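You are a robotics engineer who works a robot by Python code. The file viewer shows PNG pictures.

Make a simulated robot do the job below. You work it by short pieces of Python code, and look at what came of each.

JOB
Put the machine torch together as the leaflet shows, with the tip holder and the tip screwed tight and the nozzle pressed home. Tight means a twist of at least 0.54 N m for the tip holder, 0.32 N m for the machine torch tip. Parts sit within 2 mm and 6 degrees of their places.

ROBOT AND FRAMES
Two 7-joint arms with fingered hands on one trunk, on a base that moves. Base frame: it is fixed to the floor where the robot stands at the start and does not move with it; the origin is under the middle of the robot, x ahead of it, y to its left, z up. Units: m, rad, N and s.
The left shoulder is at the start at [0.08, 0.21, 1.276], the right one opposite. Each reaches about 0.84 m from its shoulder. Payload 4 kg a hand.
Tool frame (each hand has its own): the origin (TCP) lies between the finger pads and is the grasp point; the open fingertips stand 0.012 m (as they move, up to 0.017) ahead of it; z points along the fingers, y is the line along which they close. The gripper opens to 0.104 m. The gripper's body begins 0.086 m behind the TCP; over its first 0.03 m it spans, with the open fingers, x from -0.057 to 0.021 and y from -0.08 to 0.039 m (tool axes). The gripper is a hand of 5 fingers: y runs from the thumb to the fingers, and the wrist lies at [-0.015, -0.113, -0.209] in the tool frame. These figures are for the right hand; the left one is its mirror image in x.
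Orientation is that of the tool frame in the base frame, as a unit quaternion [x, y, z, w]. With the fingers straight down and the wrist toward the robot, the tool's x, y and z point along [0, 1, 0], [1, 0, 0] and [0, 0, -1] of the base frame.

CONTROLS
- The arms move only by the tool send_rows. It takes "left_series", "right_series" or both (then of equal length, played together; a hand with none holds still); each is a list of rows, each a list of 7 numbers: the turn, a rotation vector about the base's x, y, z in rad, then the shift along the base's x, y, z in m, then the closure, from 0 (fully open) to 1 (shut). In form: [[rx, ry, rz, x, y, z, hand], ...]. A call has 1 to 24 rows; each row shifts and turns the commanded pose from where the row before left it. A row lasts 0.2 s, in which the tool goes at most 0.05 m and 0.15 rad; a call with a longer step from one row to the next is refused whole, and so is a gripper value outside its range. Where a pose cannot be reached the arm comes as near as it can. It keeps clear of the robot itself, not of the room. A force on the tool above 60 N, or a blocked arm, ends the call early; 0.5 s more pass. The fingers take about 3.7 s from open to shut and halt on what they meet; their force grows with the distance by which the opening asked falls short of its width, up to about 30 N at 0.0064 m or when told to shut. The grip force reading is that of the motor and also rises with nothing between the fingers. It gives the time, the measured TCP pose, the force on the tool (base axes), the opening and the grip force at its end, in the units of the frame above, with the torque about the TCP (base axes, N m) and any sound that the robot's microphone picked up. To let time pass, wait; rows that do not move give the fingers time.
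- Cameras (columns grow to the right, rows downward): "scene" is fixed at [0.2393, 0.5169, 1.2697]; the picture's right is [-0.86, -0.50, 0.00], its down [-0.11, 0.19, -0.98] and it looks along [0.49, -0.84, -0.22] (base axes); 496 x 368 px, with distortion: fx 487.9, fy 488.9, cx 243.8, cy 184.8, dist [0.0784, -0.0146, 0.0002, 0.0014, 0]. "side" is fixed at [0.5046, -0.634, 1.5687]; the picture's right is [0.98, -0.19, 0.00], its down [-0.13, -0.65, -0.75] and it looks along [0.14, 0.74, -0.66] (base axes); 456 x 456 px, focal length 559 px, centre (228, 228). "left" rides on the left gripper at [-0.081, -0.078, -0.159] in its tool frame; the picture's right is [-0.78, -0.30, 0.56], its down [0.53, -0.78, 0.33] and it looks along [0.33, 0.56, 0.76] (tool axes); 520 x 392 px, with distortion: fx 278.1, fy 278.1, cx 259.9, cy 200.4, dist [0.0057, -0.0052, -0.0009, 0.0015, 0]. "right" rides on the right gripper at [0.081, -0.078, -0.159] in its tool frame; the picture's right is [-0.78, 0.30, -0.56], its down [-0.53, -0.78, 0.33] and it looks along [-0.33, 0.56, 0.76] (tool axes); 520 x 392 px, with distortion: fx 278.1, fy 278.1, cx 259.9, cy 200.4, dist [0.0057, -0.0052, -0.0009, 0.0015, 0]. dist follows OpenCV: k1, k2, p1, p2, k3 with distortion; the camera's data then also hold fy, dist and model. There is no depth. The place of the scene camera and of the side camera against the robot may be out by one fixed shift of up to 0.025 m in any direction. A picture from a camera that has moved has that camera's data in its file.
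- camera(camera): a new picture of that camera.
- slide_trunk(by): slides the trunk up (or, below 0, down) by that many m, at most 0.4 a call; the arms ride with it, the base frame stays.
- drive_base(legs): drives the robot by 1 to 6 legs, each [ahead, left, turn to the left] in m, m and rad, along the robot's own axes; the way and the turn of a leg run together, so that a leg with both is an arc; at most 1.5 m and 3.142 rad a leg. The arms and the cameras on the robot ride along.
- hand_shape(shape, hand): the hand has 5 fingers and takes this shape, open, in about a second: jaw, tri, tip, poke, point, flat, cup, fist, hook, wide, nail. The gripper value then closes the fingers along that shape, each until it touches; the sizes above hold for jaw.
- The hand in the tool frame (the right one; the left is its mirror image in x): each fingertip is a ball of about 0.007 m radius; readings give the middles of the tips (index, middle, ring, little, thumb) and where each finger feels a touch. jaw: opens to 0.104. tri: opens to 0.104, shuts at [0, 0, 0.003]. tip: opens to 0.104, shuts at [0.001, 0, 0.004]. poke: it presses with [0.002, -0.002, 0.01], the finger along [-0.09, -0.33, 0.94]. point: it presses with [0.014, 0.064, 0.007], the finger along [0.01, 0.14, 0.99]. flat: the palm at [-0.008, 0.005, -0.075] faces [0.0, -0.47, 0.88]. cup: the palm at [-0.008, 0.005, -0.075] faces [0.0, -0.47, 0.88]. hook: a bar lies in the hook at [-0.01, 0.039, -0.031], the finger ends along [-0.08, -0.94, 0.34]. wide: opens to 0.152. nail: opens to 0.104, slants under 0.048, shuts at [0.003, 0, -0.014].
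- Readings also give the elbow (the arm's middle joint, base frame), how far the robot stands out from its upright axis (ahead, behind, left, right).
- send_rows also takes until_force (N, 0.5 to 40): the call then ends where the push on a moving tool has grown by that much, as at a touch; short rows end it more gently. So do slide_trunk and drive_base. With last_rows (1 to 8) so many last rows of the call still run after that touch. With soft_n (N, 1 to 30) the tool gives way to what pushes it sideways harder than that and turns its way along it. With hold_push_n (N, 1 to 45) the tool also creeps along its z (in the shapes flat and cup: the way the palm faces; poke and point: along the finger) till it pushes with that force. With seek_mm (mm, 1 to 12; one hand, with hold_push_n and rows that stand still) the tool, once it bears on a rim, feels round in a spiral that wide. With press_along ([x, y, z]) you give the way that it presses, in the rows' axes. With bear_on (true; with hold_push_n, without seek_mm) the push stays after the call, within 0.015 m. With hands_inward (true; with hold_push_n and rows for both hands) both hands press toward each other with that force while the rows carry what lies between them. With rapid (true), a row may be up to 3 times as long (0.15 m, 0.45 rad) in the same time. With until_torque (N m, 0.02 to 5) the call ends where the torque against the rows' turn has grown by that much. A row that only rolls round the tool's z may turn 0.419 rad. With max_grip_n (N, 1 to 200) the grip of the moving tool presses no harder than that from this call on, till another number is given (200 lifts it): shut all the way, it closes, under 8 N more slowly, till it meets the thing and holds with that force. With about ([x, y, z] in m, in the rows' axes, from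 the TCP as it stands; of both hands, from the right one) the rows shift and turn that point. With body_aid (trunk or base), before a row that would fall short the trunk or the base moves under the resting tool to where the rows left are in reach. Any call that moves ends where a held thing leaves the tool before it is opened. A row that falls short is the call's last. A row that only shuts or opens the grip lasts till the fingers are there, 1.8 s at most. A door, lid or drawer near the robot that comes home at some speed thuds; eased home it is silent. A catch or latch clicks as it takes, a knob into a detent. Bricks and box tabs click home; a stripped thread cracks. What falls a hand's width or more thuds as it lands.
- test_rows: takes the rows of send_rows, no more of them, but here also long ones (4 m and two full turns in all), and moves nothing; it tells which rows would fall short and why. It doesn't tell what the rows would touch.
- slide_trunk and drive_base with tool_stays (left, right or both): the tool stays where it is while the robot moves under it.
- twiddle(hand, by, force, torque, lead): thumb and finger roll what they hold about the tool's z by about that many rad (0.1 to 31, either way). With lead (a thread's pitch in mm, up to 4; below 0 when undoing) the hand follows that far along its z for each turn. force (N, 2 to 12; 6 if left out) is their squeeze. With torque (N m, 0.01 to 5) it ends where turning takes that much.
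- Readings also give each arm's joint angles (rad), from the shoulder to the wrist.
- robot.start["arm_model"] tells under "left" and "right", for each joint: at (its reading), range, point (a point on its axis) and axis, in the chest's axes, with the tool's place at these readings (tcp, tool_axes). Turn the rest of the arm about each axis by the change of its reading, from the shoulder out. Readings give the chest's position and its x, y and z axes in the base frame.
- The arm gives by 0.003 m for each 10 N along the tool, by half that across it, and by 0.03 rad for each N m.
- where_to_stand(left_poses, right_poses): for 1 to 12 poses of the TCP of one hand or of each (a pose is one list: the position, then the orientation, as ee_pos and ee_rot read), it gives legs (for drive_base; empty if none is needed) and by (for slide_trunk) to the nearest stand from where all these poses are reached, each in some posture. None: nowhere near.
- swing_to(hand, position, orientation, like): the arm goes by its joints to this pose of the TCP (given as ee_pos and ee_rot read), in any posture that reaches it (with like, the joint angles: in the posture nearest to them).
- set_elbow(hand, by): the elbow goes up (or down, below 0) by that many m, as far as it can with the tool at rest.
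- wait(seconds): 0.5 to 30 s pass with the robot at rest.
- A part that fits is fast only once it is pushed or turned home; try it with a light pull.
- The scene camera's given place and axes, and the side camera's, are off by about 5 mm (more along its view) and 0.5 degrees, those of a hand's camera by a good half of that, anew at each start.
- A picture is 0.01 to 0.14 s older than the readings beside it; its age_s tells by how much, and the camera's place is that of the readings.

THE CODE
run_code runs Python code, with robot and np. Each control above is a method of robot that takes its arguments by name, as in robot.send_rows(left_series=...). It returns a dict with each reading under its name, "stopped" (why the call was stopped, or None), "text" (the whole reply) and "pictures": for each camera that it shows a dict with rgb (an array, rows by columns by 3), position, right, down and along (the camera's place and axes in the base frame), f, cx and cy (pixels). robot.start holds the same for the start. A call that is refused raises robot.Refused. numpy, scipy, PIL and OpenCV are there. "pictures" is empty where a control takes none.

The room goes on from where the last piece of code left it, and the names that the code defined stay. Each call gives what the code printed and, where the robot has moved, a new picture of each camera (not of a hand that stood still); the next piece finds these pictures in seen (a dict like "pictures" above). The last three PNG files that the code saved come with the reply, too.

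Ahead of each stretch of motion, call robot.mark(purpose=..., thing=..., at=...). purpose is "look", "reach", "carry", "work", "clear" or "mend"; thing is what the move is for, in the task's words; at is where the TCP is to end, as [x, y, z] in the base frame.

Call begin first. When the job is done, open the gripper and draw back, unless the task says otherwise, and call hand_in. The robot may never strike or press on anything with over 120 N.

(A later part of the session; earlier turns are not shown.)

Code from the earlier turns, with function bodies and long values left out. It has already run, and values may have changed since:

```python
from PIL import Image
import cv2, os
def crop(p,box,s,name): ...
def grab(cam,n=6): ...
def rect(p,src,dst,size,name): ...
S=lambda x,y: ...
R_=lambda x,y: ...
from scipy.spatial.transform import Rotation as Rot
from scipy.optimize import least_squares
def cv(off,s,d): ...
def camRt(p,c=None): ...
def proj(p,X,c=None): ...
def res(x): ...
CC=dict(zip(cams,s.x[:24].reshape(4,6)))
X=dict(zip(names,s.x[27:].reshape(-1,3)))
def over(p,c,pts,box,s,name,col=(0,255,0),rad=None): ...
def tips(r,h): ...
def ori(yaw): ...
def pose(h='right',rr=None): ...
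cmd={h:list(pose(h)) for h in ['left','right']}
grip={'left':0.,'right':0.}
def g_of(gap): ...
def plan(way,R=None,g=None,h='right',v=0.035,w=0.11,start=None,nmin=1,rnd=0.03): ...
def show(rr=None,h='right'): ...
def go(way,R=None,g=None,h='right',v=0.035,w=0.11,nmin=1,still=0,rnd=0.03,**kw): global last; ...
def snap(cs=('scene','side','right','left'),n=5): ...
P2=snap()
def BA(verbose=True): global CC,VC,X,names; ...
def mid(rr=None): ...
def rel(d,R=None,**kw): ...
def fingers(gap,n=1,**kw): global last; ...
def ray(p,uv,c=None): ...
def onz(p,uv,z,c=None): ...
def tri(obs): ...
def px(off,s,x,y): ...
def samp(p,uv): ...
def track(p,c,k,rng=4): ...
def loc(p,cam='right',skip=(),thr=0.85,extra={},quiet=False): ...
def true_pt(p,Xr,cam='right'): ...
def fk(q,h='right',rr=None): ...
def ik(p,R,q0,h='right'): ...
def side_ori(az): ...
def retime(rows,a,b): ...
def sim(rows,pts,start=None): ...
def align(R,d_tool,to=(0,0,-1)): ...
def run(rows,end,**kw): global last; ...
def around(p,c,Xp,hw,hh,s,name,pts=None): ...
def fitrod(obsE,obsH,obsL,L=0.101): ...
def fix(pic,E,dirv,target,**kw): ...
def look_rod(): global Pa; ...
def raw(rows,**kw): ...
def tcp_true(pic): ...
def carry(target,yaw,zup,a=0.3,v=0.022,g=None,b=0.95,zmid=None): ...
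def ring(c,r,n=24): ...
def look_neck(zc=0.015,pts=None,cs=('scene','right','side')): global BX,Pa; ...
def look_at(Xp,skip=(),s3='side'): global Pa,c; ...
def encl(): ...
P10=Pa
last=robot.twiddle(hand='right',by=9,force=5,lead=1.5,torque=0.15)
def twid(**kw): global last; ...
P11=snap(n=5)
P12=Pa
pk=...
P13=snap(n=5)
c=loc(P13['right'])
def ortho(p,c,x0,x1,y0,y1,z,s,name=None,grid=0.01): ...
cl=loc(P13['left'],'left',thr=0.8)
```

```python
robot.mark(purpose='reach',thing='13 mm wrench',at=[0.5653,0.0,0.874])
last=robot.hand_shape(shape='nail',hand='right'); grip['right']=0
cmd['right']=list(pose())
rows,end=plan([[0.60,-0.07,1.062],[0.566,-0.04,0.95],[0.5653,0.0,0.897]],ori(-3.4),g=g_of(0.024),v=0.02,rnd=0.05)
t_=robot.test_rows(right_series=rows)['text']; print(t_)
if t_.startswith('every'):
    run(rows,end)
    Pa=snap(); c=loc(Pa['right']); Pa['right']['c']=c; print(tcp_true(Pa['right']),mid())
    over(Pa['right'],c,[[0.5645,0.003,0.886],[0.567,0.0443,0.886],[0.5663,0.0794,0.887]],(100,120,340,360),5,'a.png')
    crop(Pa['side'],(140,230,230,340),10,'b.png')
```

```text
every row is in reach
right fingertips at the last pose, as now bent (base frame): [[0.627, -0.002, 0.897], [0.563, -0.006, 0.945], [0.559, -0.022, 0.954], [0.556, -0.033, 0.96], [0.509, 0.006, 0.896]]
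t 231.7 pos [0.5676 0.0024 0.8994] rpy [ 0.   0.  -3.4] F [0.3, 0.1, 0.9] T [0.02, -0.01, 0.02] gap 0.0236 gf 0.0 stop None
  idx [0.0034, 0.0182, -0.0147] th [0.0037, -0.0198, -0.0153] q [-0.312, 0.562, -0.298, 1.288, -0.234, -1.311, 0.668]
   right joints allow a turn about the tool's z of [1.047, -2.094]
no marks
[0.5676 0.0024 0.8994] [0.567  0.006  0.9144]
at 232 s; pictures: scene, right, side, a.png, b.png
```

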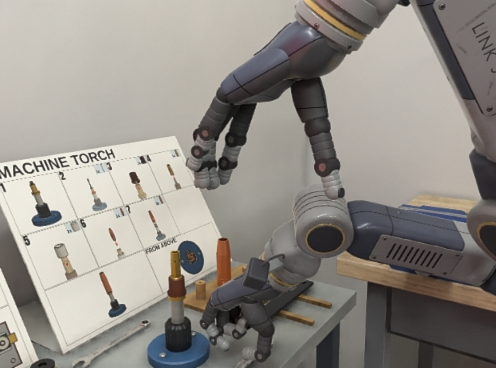

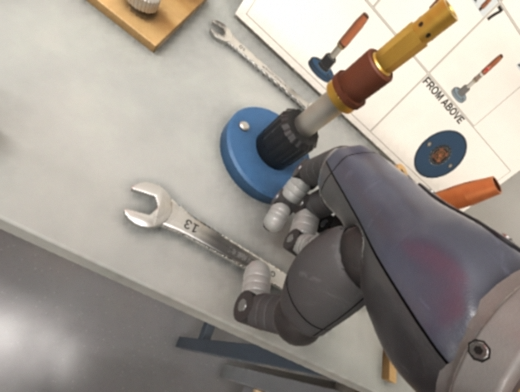

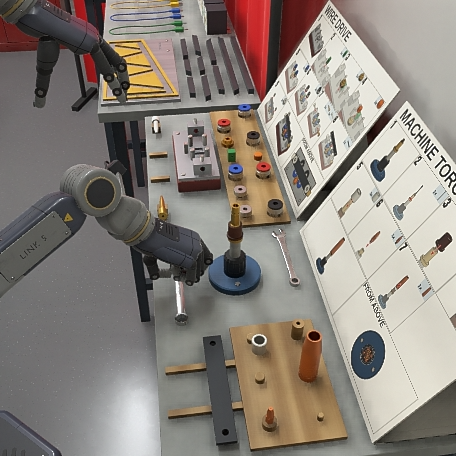

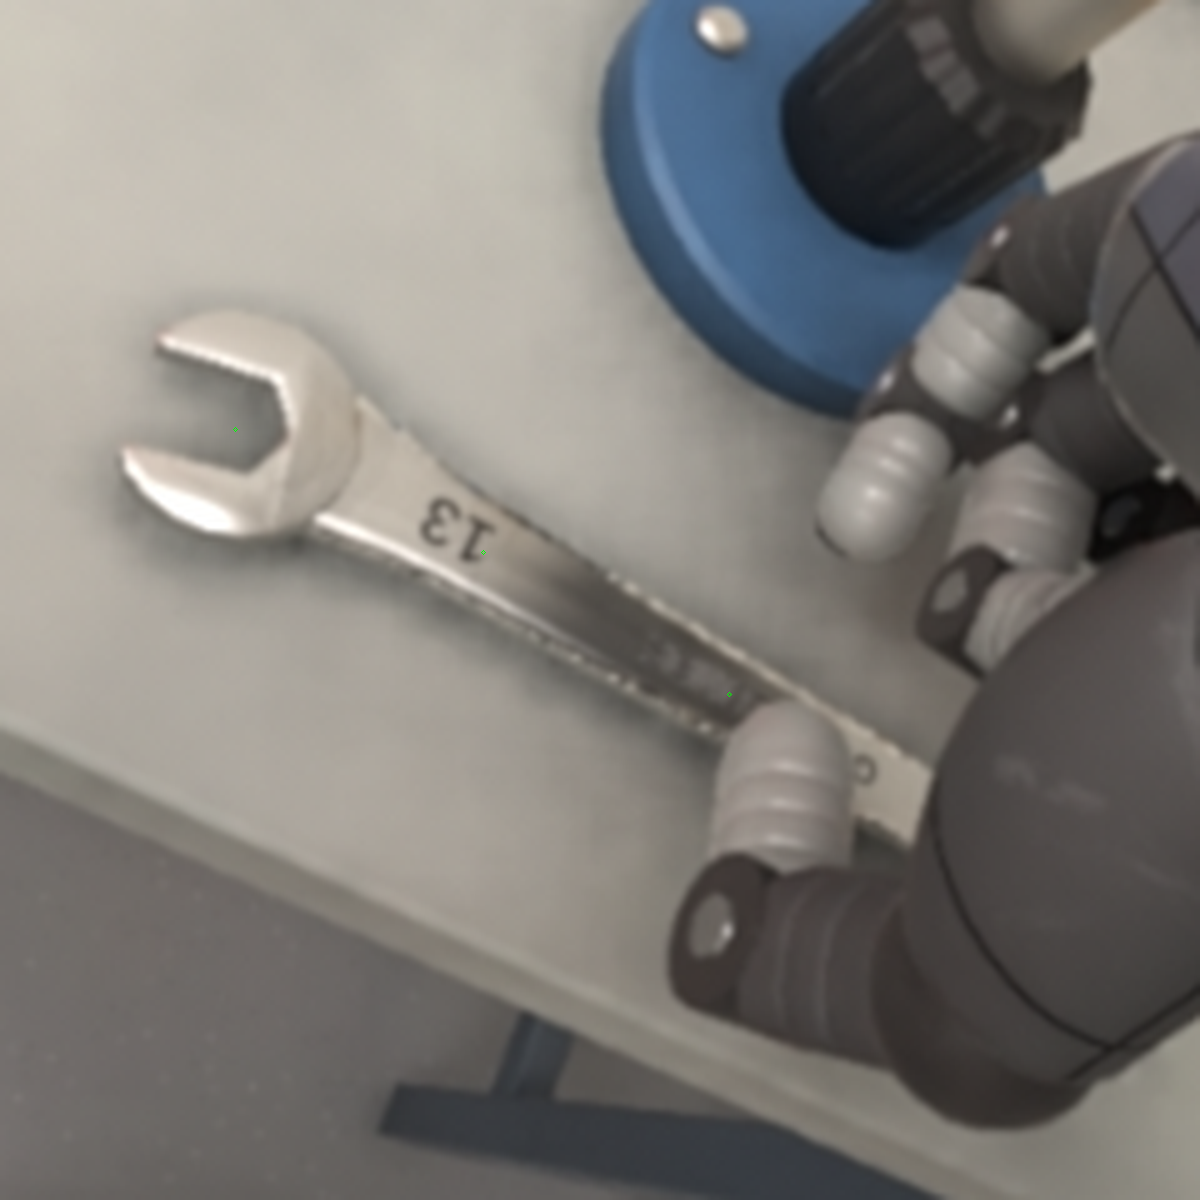

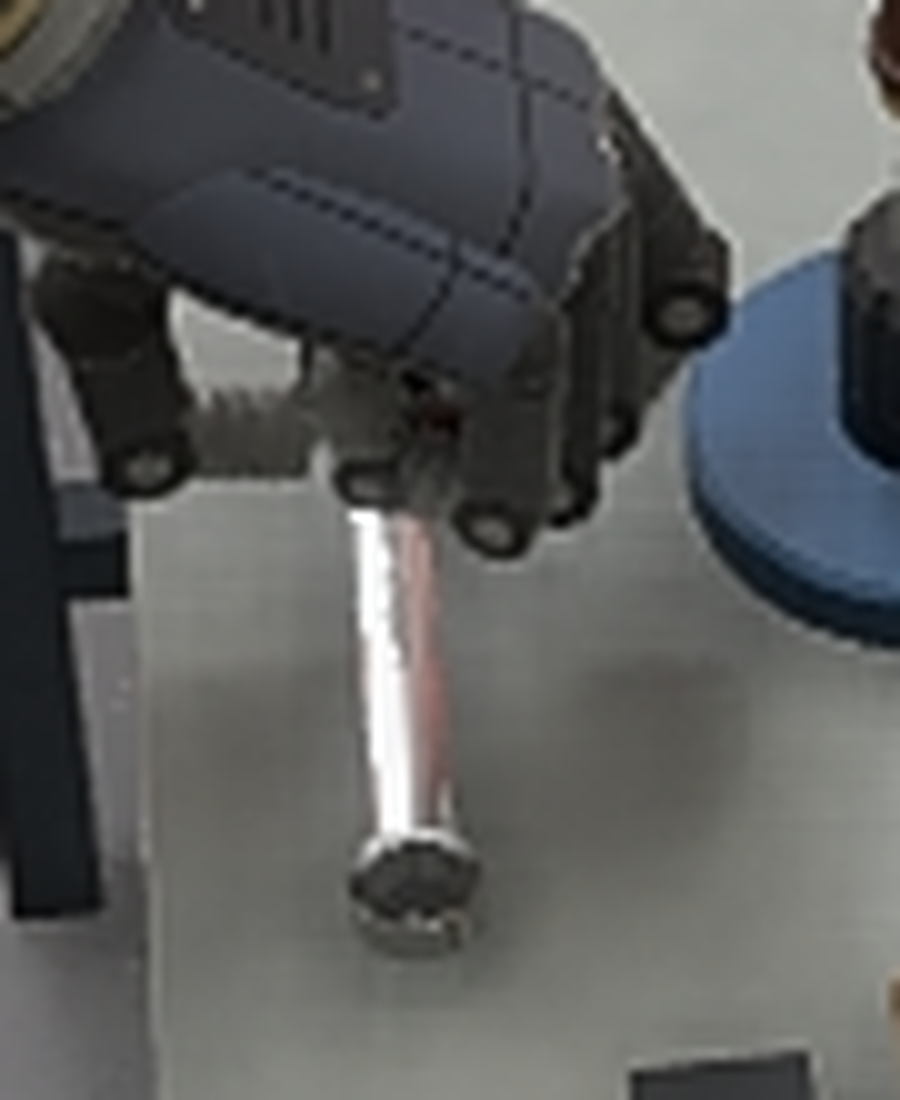

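```python
P14=Pa
ortho(P14['right'],c,0.54,0.59,0.03,0.11,0.8870,18000,'c.png',grid=0.005)
rel([-0.001,-0.003,-0.0225],v=0.01)
rel([0,0,0],still=5,hold_push_n=3)
if last['right_ft_force'][2]<1.5: rel([0,0,0],still=3,hold_push_n=3)
rel([0,0,0],g=1.0,still=5,hold_push_n=3,max_grip_n=10)
W13=pose()
Pa=snap(('scene','right','side'),3); print(mid())
over(Pa['right'],CC['right'],[mid()],(110,130,330,330),5,'a.png')
crop(Pa['scene'],(190,290,300,368),11,'b.png')
```

```text
t 232.6 pos [ 0.5666 -0.0005  0.8769] rpy [ 0.   0.  -3.4] F [0.5, -0.3, 0.0] T [-0.03, -0.02, 0.02] gap 0.0236 gf 0.0 stop None
  idx [0.0034, 0.0182, -0.0147] th [0.0037, -0.0198, -0.0153] q [-0.305, 0.531, -0.3, 1.255, -0.246, -1.248, 0.684]
   right joints allow a turn about the tool's z of [1.047, -2.094]
t 234.0 pos [ 0.5666 -0.0008  0.8728] rpy [ 0.25 -0.07 -3.56] F [0.1, -0.3, 4.0] T [0.0, -0.02, 0.01] gap 0.0243 gf 0.1 stop None
  idx [0.002, 0.0186, -0.0139] th [0.0026, -0.0202, -0.0152] q [-0.307, 0.529, -0.3, 1.244, -0.25, -1.236, 0.689]
   left_mean force [-0.1, 0.12, 0.21]
   right_mean force [0.1, 0.29, 1.32]
   right_touch [[0.0053, 0.0143, -0.0062], None, None, None, None]
   right joints allow a turn about the tool's z of [1.047, -2.094]
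t 236.2 pos [ 0.5667 -0.0008  0.873 ] rpy [ 0.09 -0.24 -3.32] F [-0.6, -0.1, 3.4] T [0.01, -0.01, -0.03] gap 0.0085 gf 4.8 stop None
  idx [0.0031, 0.0097, -0.0146] th [0.0012, -0.0129, -0.0156] q [-0.307, 0.529, -0.3, 1.244, -0.248, -1.236, 0.689]
   left_mean force [0.09, 0.12, -0.16]
   right_mean force [0.11, -0.22, 3.31]
   right_touch [[0.0036, 0.0064, -0.011], None, None, None, [0.0019, -0.0083, -0.0121]]
   right joints allow a turn about the tool's z of [1.047, -2.094]
[0.5652 0.0014 0.8881]
at 236 s; pictures: scene, right, side, c.png, a.png, b.png
```

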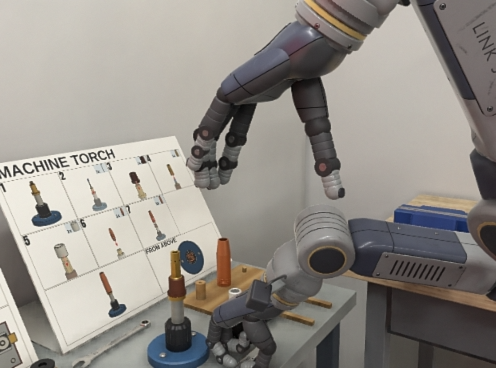

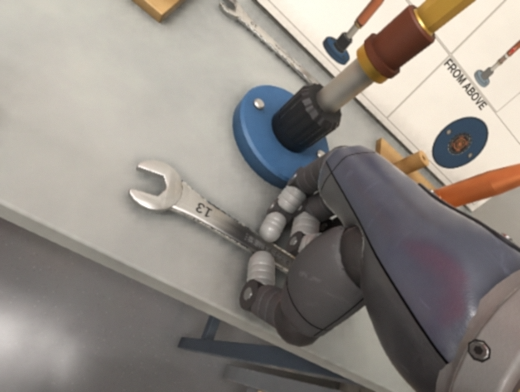

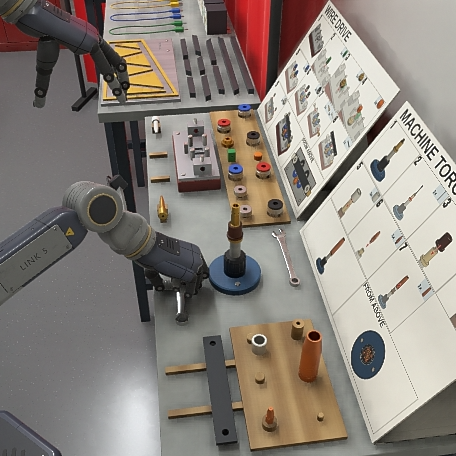

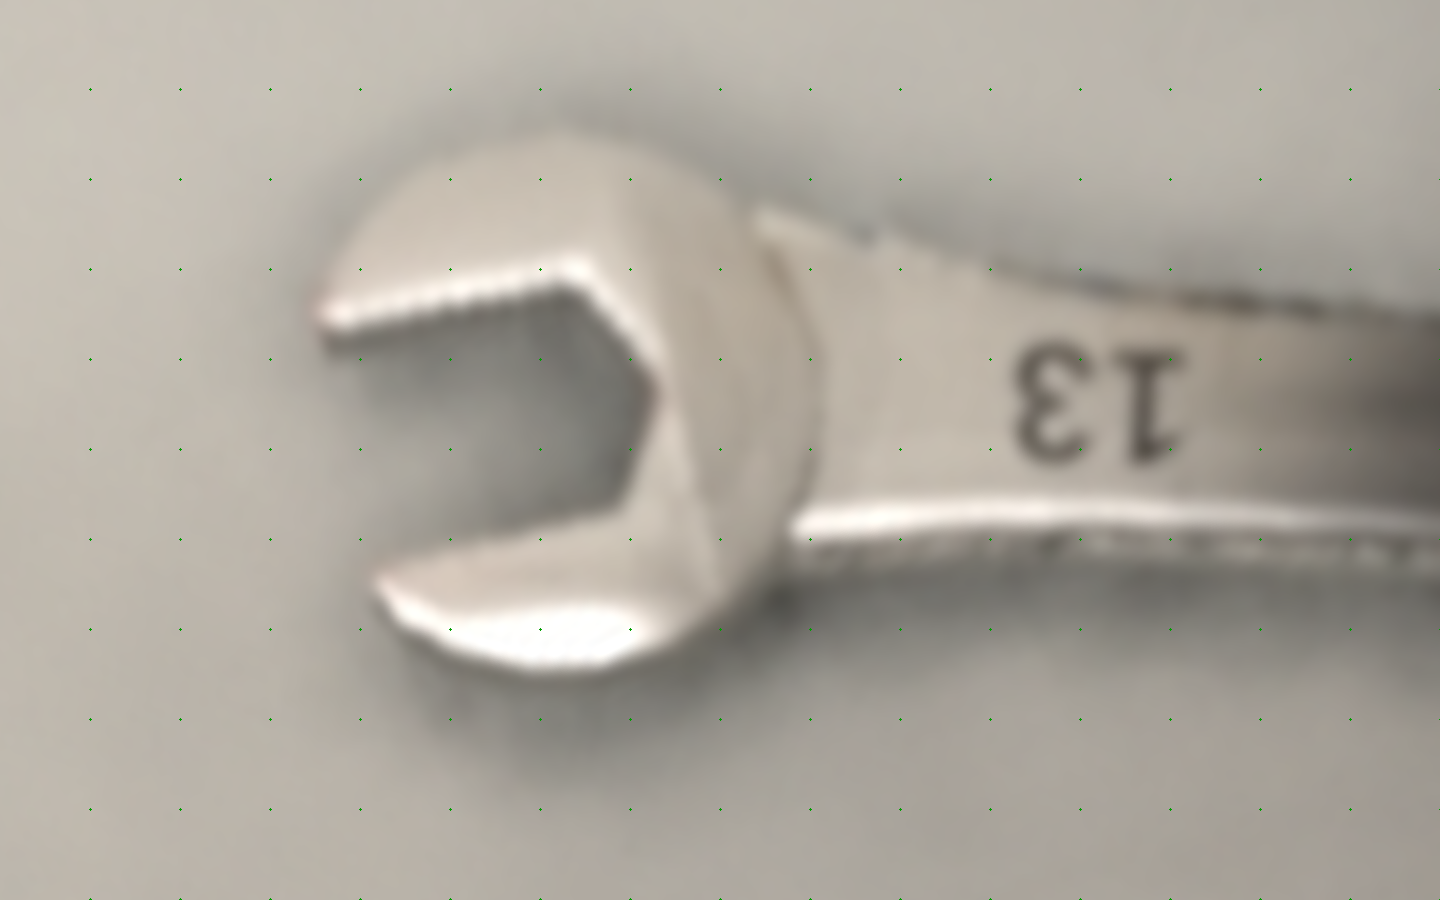

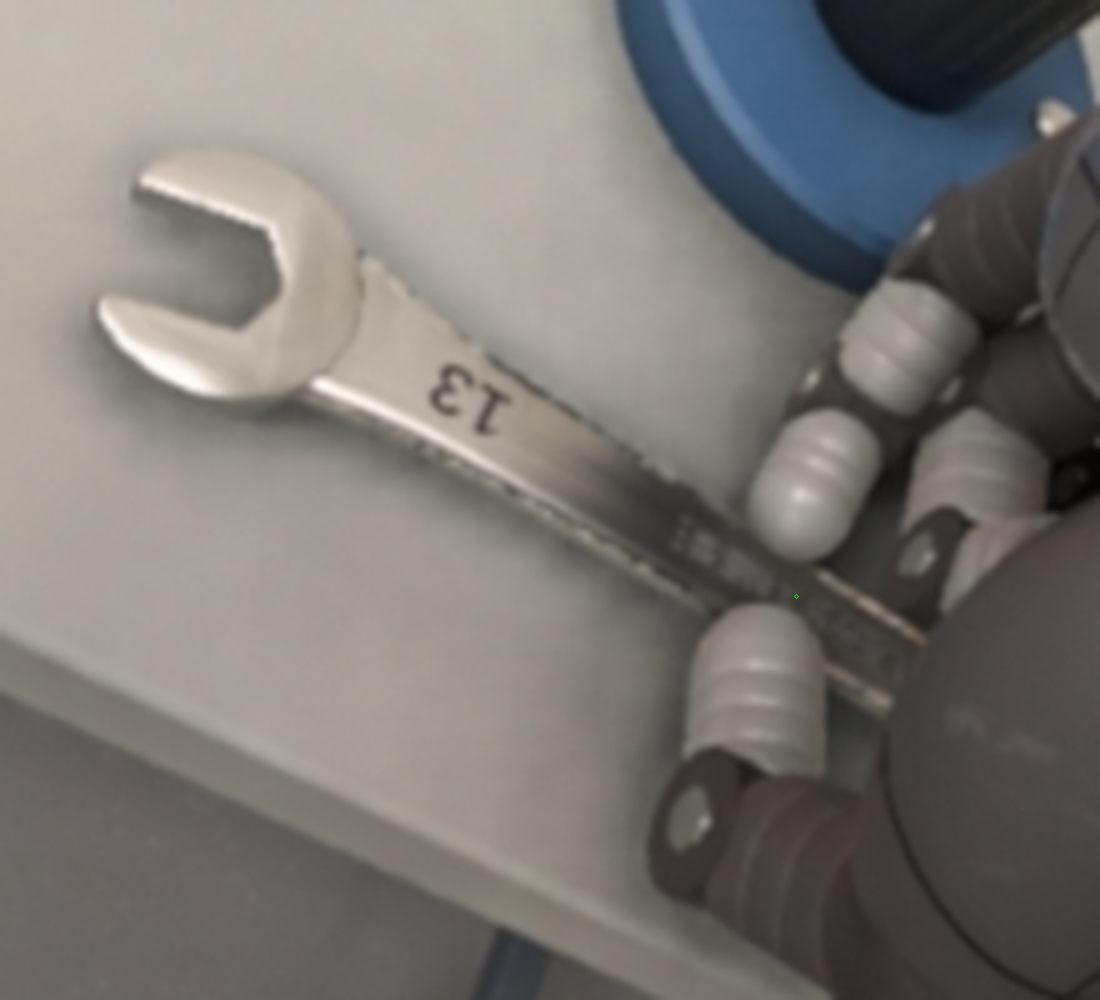

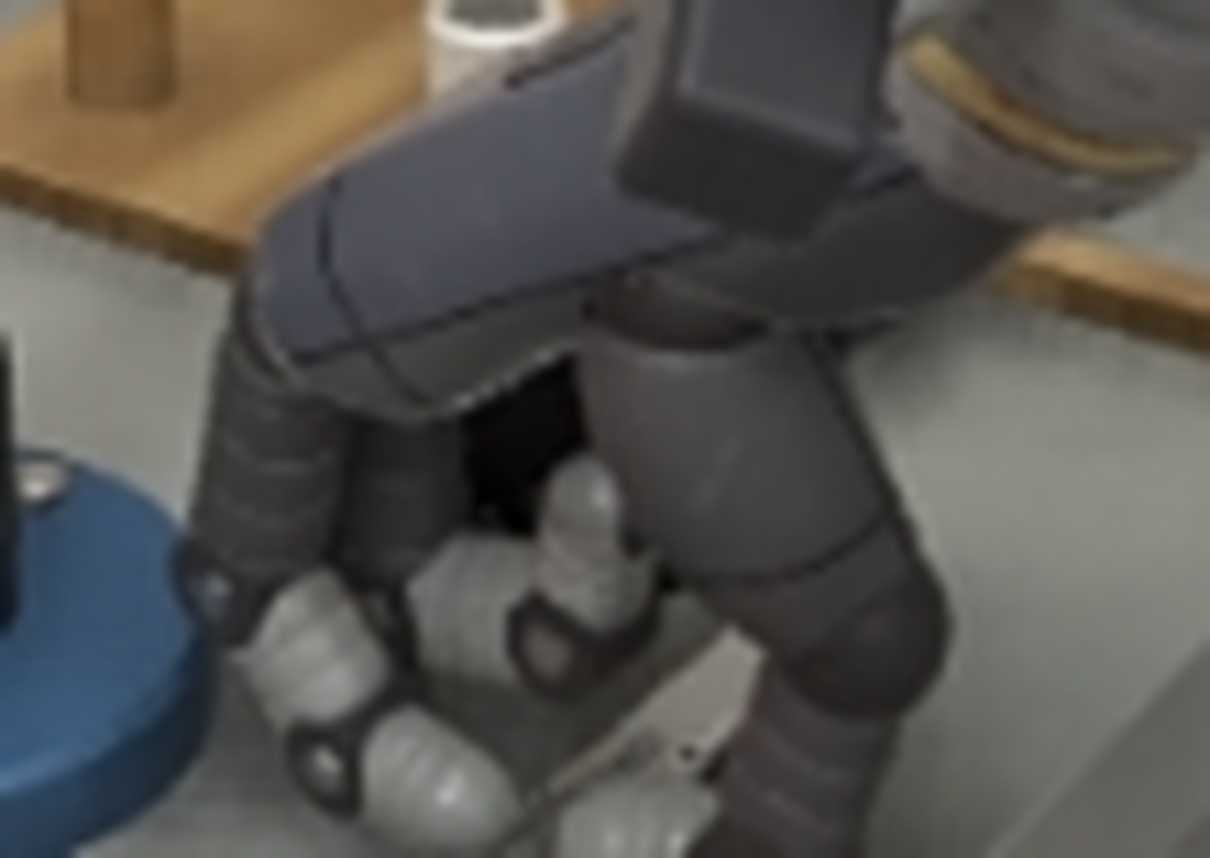

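```python
P15=Pa
robot.mark(purpose='carry',thing='13 mm wrench',at=[0.693,-0.06,1.0])
rel([0,0,0.012],v=0.006,still=4)
Pa=snap(('scene','right','side'),3); print(mid())
over(Pa['right'],CC['right'],[mid()],(110,130,330,330),5,'a.png')
crop(Pa['scene'],(190,290,300,368),11,'b.png')
crop(Pa['side'],(140,230,230,340),10,'c.png')
```

```text
t 237.8 pos [0.5671 0.0001 0.885 ] rpy [ 0.08 -0.08 -3.32] F [-0.2, 0.4, 0.0] T [0.01, 0.02, -0.01] gap 0.0053 gf 9.9 stop None
  idx [0.0042, 0.008, -0.0136] th [0.0015, -0.0139, -0.0143] q [-0.309, 0.539, -0.298, 1.271, -0.243, -1.271, 0.677]
   left_mean force [0.2, 0.13, 0.3]
   right_mean force [0.13, 0.48, -0.61]
   right_touch [[0.0028, 0.0035, -0.0115], None, None, None, [0.0014, -0.0082, -0.0071]]
   right joints allow a turn about the tool's z of [1.047, -2.094]
[0.5643 0.0031 0.899 ]
at 238 s; pictures: scene, right, side, a.png, b.png, c.png
```

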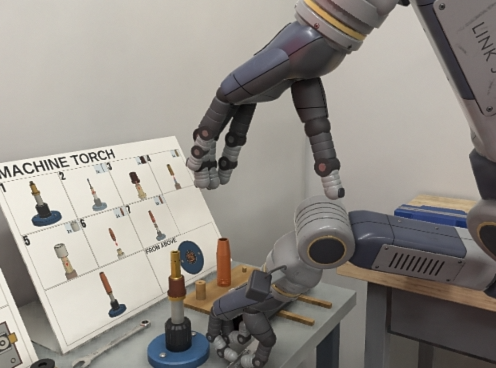

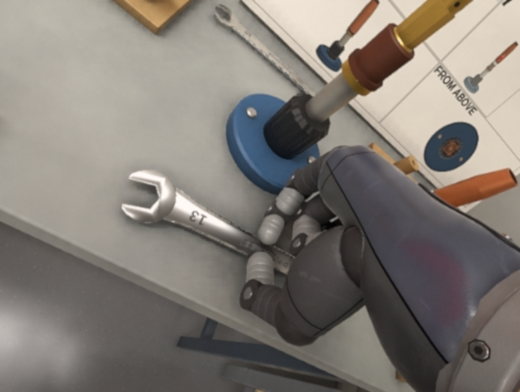

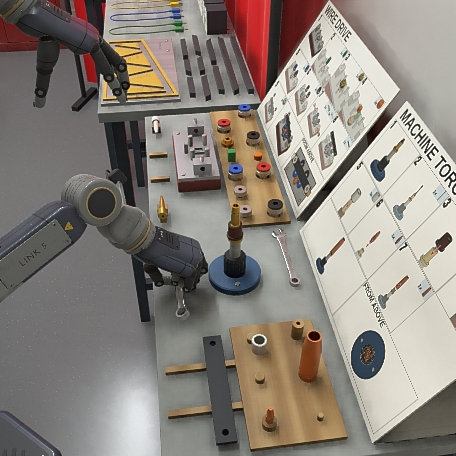

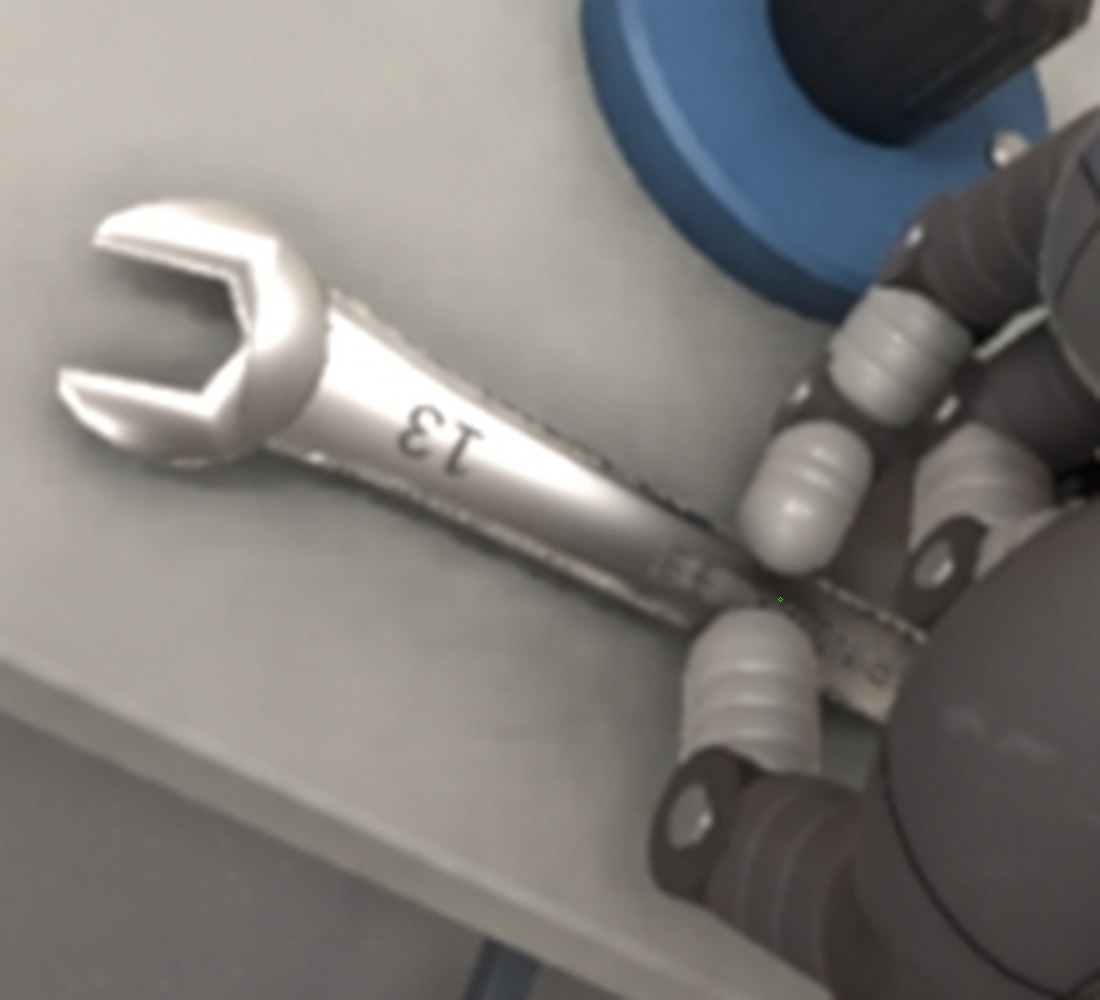

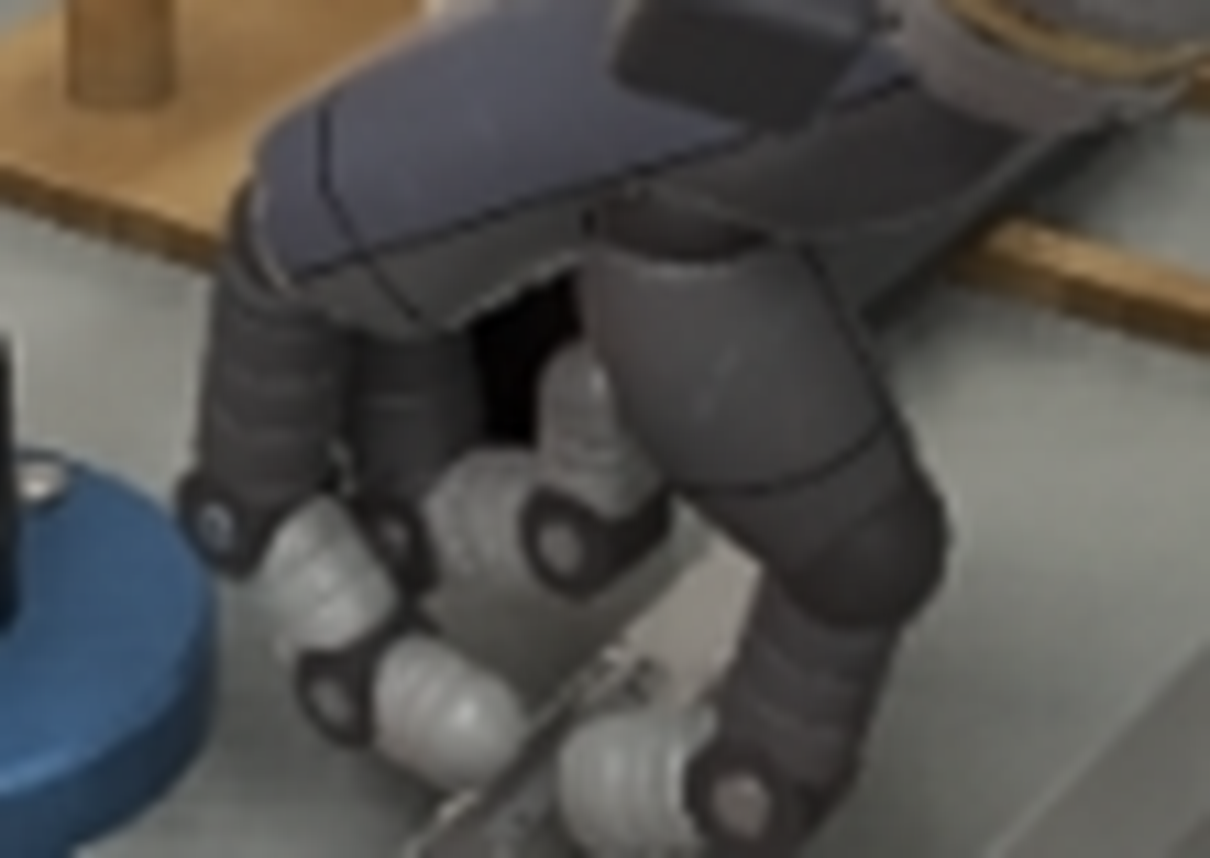

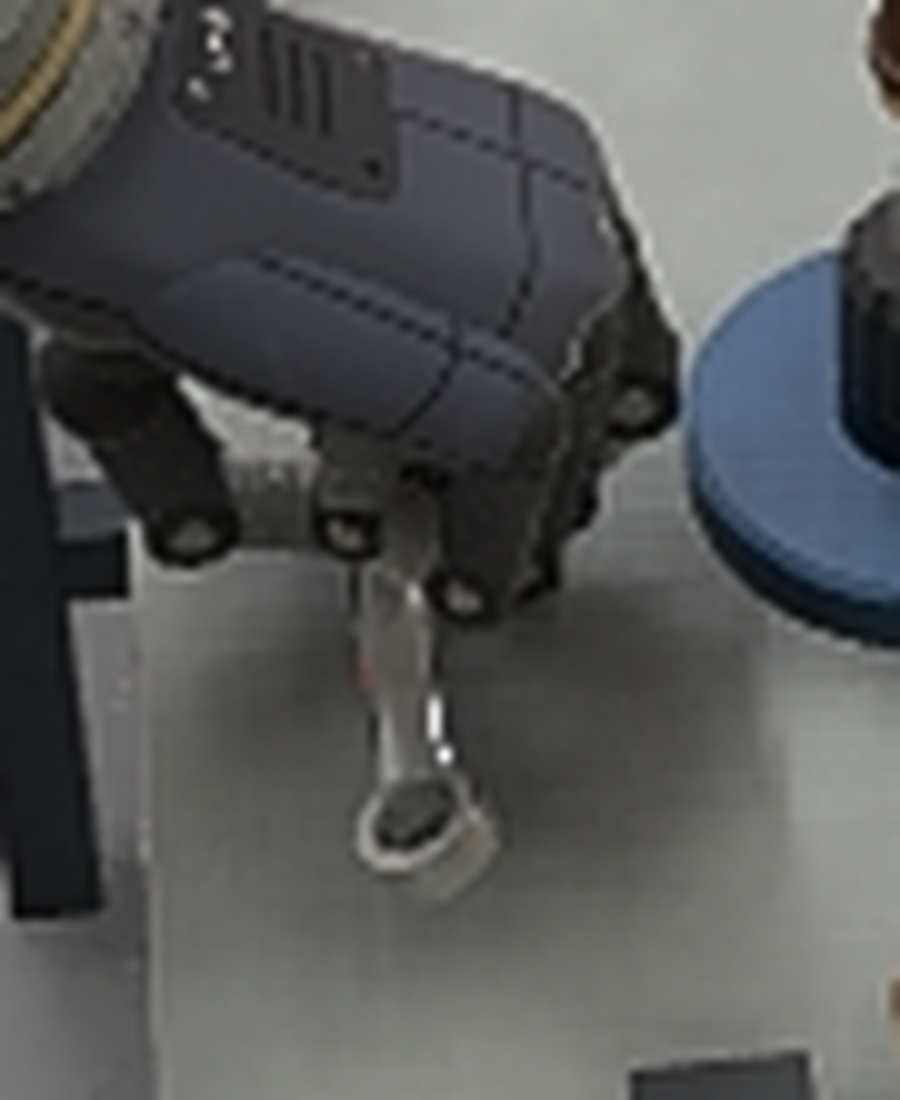

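```python
P16=Pa
def o2w(u,v,z): return np.array([0.59-v/18000,0.11-u/18000,z])
Wm=dict(A=o2w(322,322,.887),B=o2w(567,283,.887),C=o2w(660,385,.887),D=o2w(620,512,.887),E=o2w(378,575,.887),T=o2w(1100,403,.8862),Rg=X['w13']+[0.0003,0.001,0])
jd=((Wm['A']-Wm['B'])+(Wm['E']-Wm['D'])); jd/=np.linalg.norm(jd); print('jaw az',np.degrees(np.arctan2(jd[1],jd[0])))
Jc=(Wm['B']+Wm['D'])/2+jd*0.0038-[0,0,0.003]; print(Jc)
G0=np.array([0.565,0.0015,0.885])
def wfit(obs,x0=None,gp=None):
    def T_(x,Pt): return Rot.from_rotvec(x[:3]).apply(np.array(Pt)-G0)+x[3:]
    def f(x):
        r=[(proj(p,T_(x,Wm[k]),c)[0]-uv)/0.5 for p,c,o in obs for k,uv in o.items()]
        return np.r_[np.concatenate(r),(x[3:]-gp)/0.002]
    gp=mid()-[0,0,.004] if gp is None else gp
    s=least_squares(f,np.r_[np.zeros(3) if x0 is None else x0,gp],x_scale=.001,loss='soft_l1'); print(s.fun.round(1))
    Rw=Rot.from_rotvec(s.x[:3]); d=Rw.apply(jd)
    print('rpy',Rw.as_euler('xyz',degrees=True),'grip pt',s.x[3:],'jaw',T_(s.x,Jc),'az',np.degrees(np.arctan2(d[1],d[0])),'normal',Rw.apply([0,0,1]))
    return Rw,T_(s.x,Jc)
wfit([(P15['right'],CC['right'],cv((110,130),5,dict(A=(137,183),B=(270,228),C=(283,290),D=(237,328),E=(98,298),T=(471,400)))),(P15['side'],CC['side'],{'Rg':(180.9,316.9)})],gp=G0)
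wfit([(P16['right'],CC['right'],cv((110,130),5,dict(A=(97,238),B=(247,263),C=(257,335),D=(203,395),E=(60,372),T=(440,440)))),(P16['side'],CC['side'],cv((140,230),10,dict(Rg=(413,817))))])
```

```text
jaw az 101.82935179902059
[0.5671 0.0807 0.884 ]
[ 0.8 -2.5 -2.1 -0.7  0.6  0.3 -0.3  2.1  0.8 -0.1 -0.7  1.3  0.5 -1.2  0.4  0.5 -0.3]
rpy [-0.0692 -5.2273  0.0161] grip pt [0.5659 0.0024 0.8843] jaw [0.5681 0.0817 0.8834] az 101.79161520779834 normal [-0.0911  0.0012  0.9958]
[-0.1 -0.9 -6.5  5.  -1.8  3.1  0.1 -1.   1.2 -1.2  3.4  0.3  0.3  0.1 -0.1 -0.2  0.4]
rpy [ -2.265  -22.7412   3.9524] grip pt [0.5641 0.0027 0.8958] jaw [0.5622 0.0819 0.8928] az 104.04673639229605 normal [-0.3881  0.0128  0.9215]
at 238 s; pictures: none, as the robot has not moved
```

```python
last=robot.wait(seconds=2); show()
Pa=snap(('scene','right','side'),3)
over(Pa['right'],CC['right'],[mid()],(110,130,330,330),5,'a.png')
crop(Pa['scene'],(190,290,300,368),11,'b.png')
crop(Pa['side'],(140,230,230,340),10,'c.png')
```

```text
t 239.8 pos [ 0.5671 -0.      0.8849] rpy [ 0.08 -0.08 -3.32] F [0.0, 0.5, -0.4] T [0.03, 0.0, -0.04] gap 0.0053 gf 9.6 stop None
  idx [0.0042, 0.008, -0.0136] th [0.0019, -0.0126, -0.0137] q [-0.309, 0.539, -0.298, 1.271, -0.243, -1.271, 0.677]
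   left_mean force [0.02, -0.09, 0.02]
   right_mean force [-0.24, 0.14, 0.0]
   right_touch [[0.0028, 0.0024, -0.0122], None, None, None, [0.002, -0.0087, -0.0072]]
at 240 s; pictures: scene, side, a.png, b.png, c.png
```

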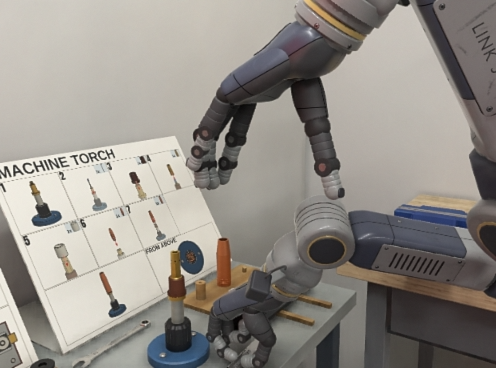

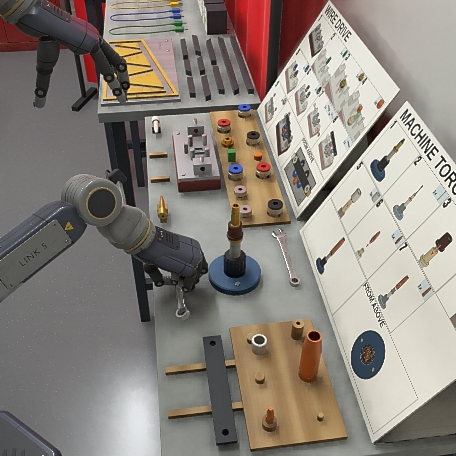

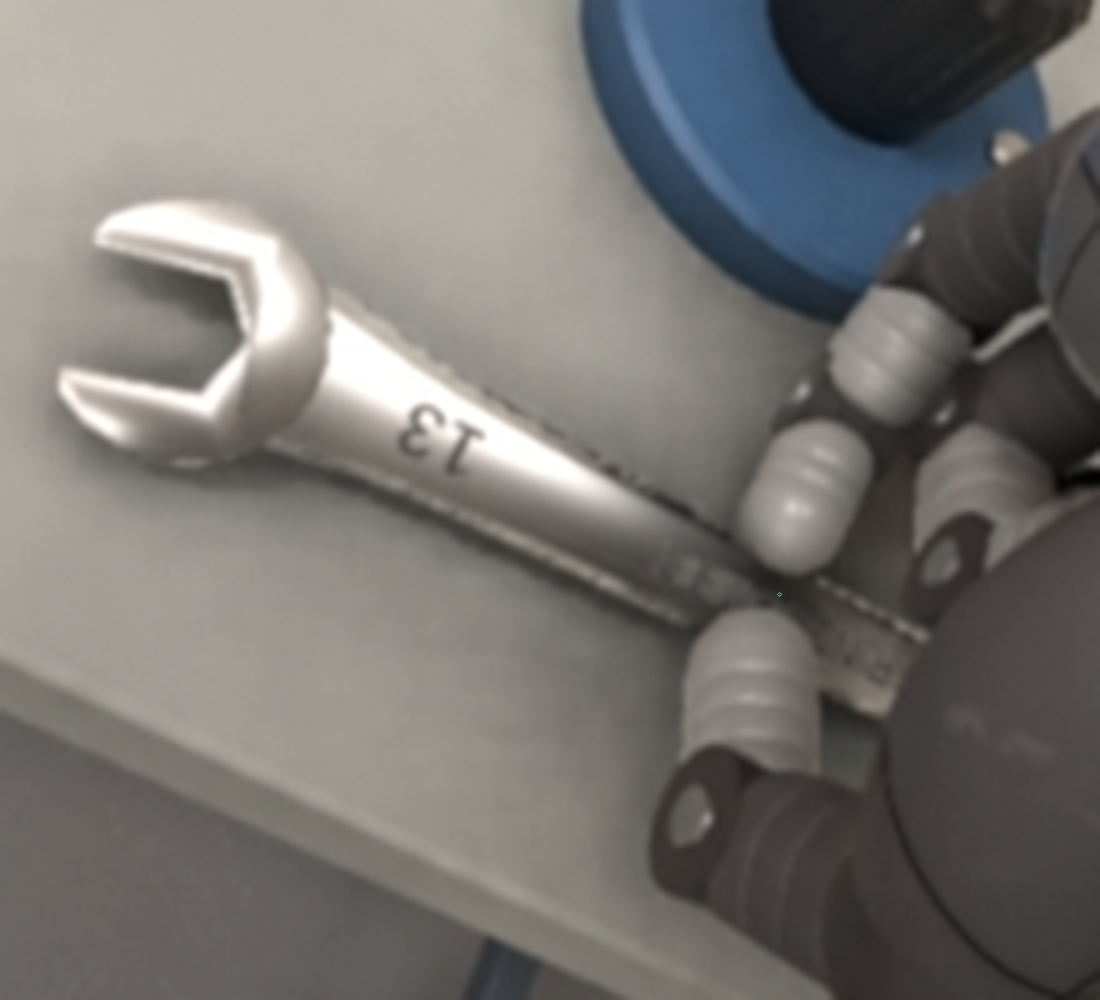

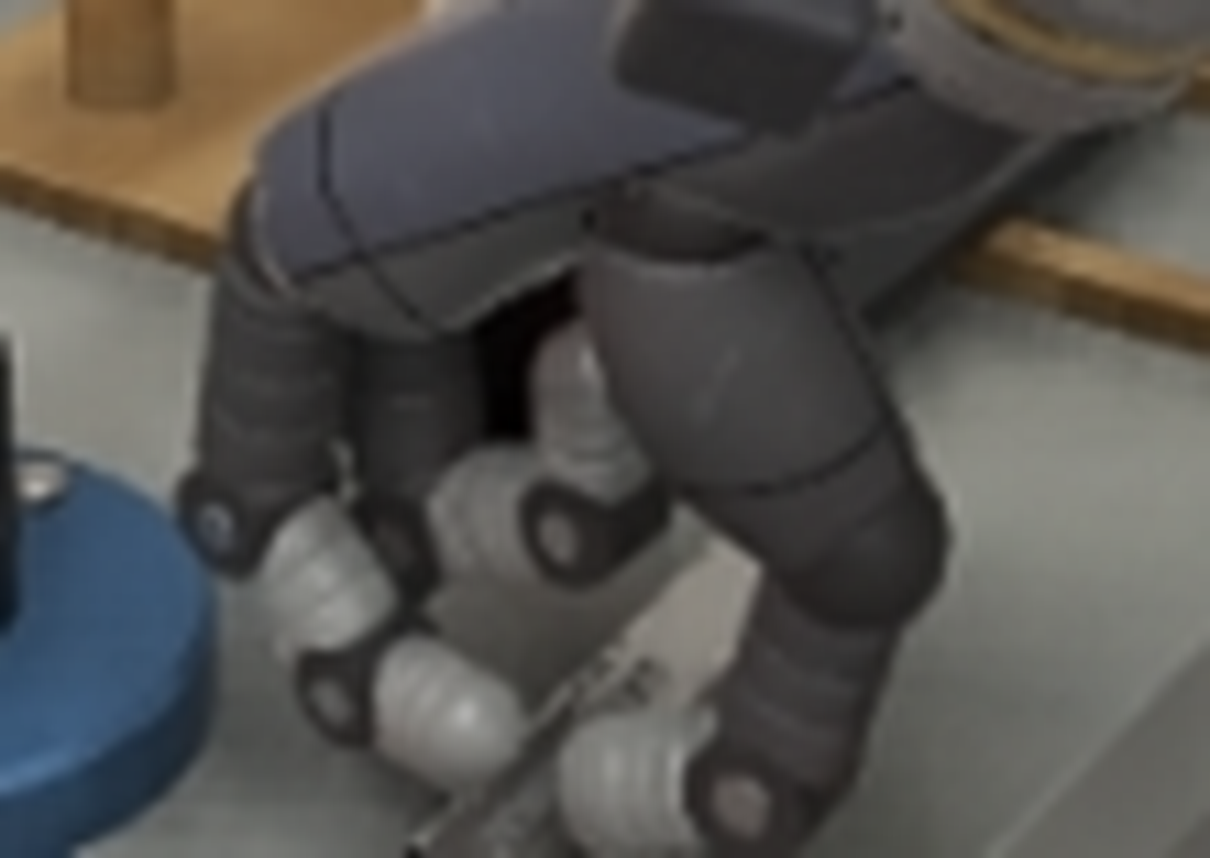

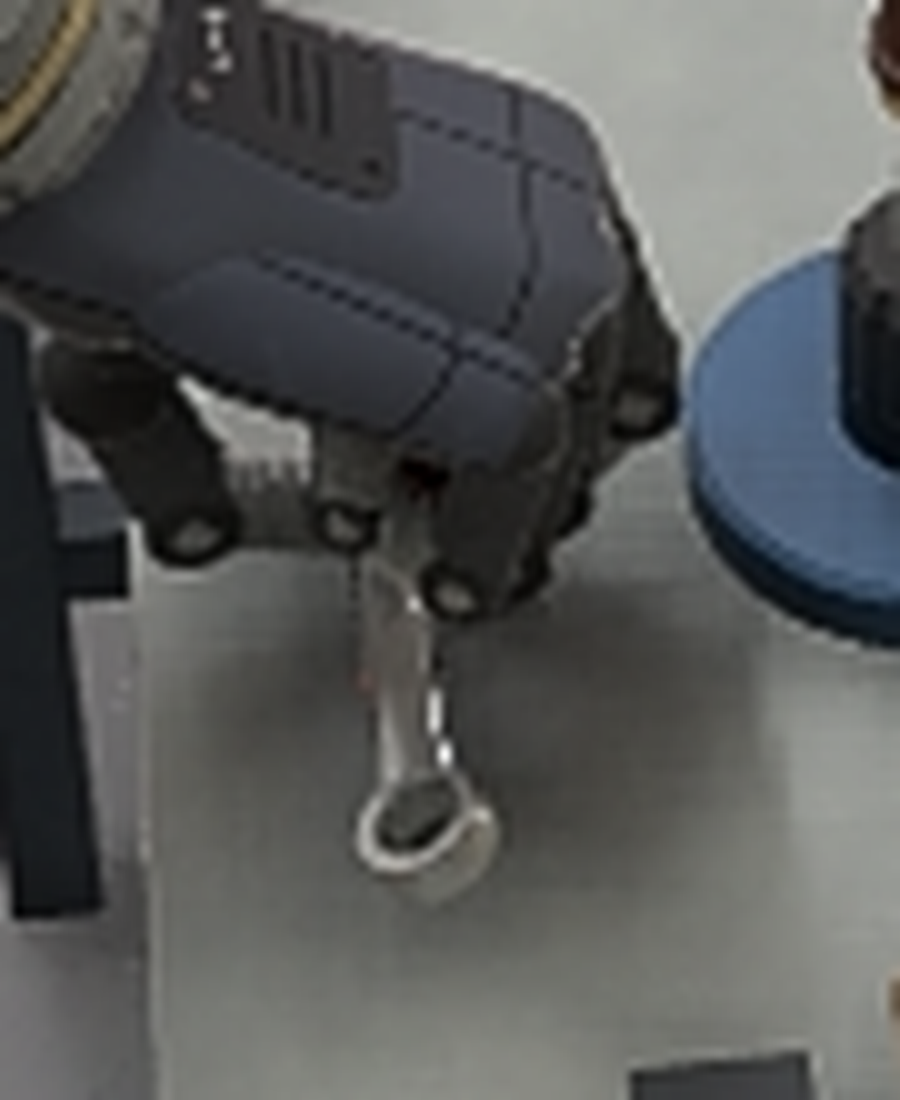

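```python
rel([0,-0.004,0.011],v=0.006,still=4)
Pa=snap(('scene','right','side'),3)
over(Pa['right'],CC['right'],[mid()],(110,130,330,330),5,'a.png')
crop(Pa['scene'],(170,280,300,368),10,'b.png')
crop(Pa['side'],(160,280,210,330),18,'c.png')
```

```text
t 241.3 pos [ 0.5674 -0.0041  0.8951] rpy [ 0.    0.   -3.32] F [0.1, 0.6, 0.0] T [0.0, -0.01, -0.02] gap 0.0047 gf 9.7 stop None
  idx [0.0042, 0.008, -0.0136] th [0.0019, -0.0126, -0.0137] q [-0.298, 0.545, -0.293, 1.302, -0.234, -1.3, 0.654]
   left_mean force [0.05, 0.1, -0.04]
   right_mean force [-0.17, -0.39, -0.84]
   right_touch [[0.003, 0.003, -0.0127], None, None, None, [0.0021, -0.0088, -0.0069]]
   right joints allow a turn about the tool's z of [1.047, -2.094]
at 241 s; pictures: scene, right, side, a.png, b.png, c.png
```

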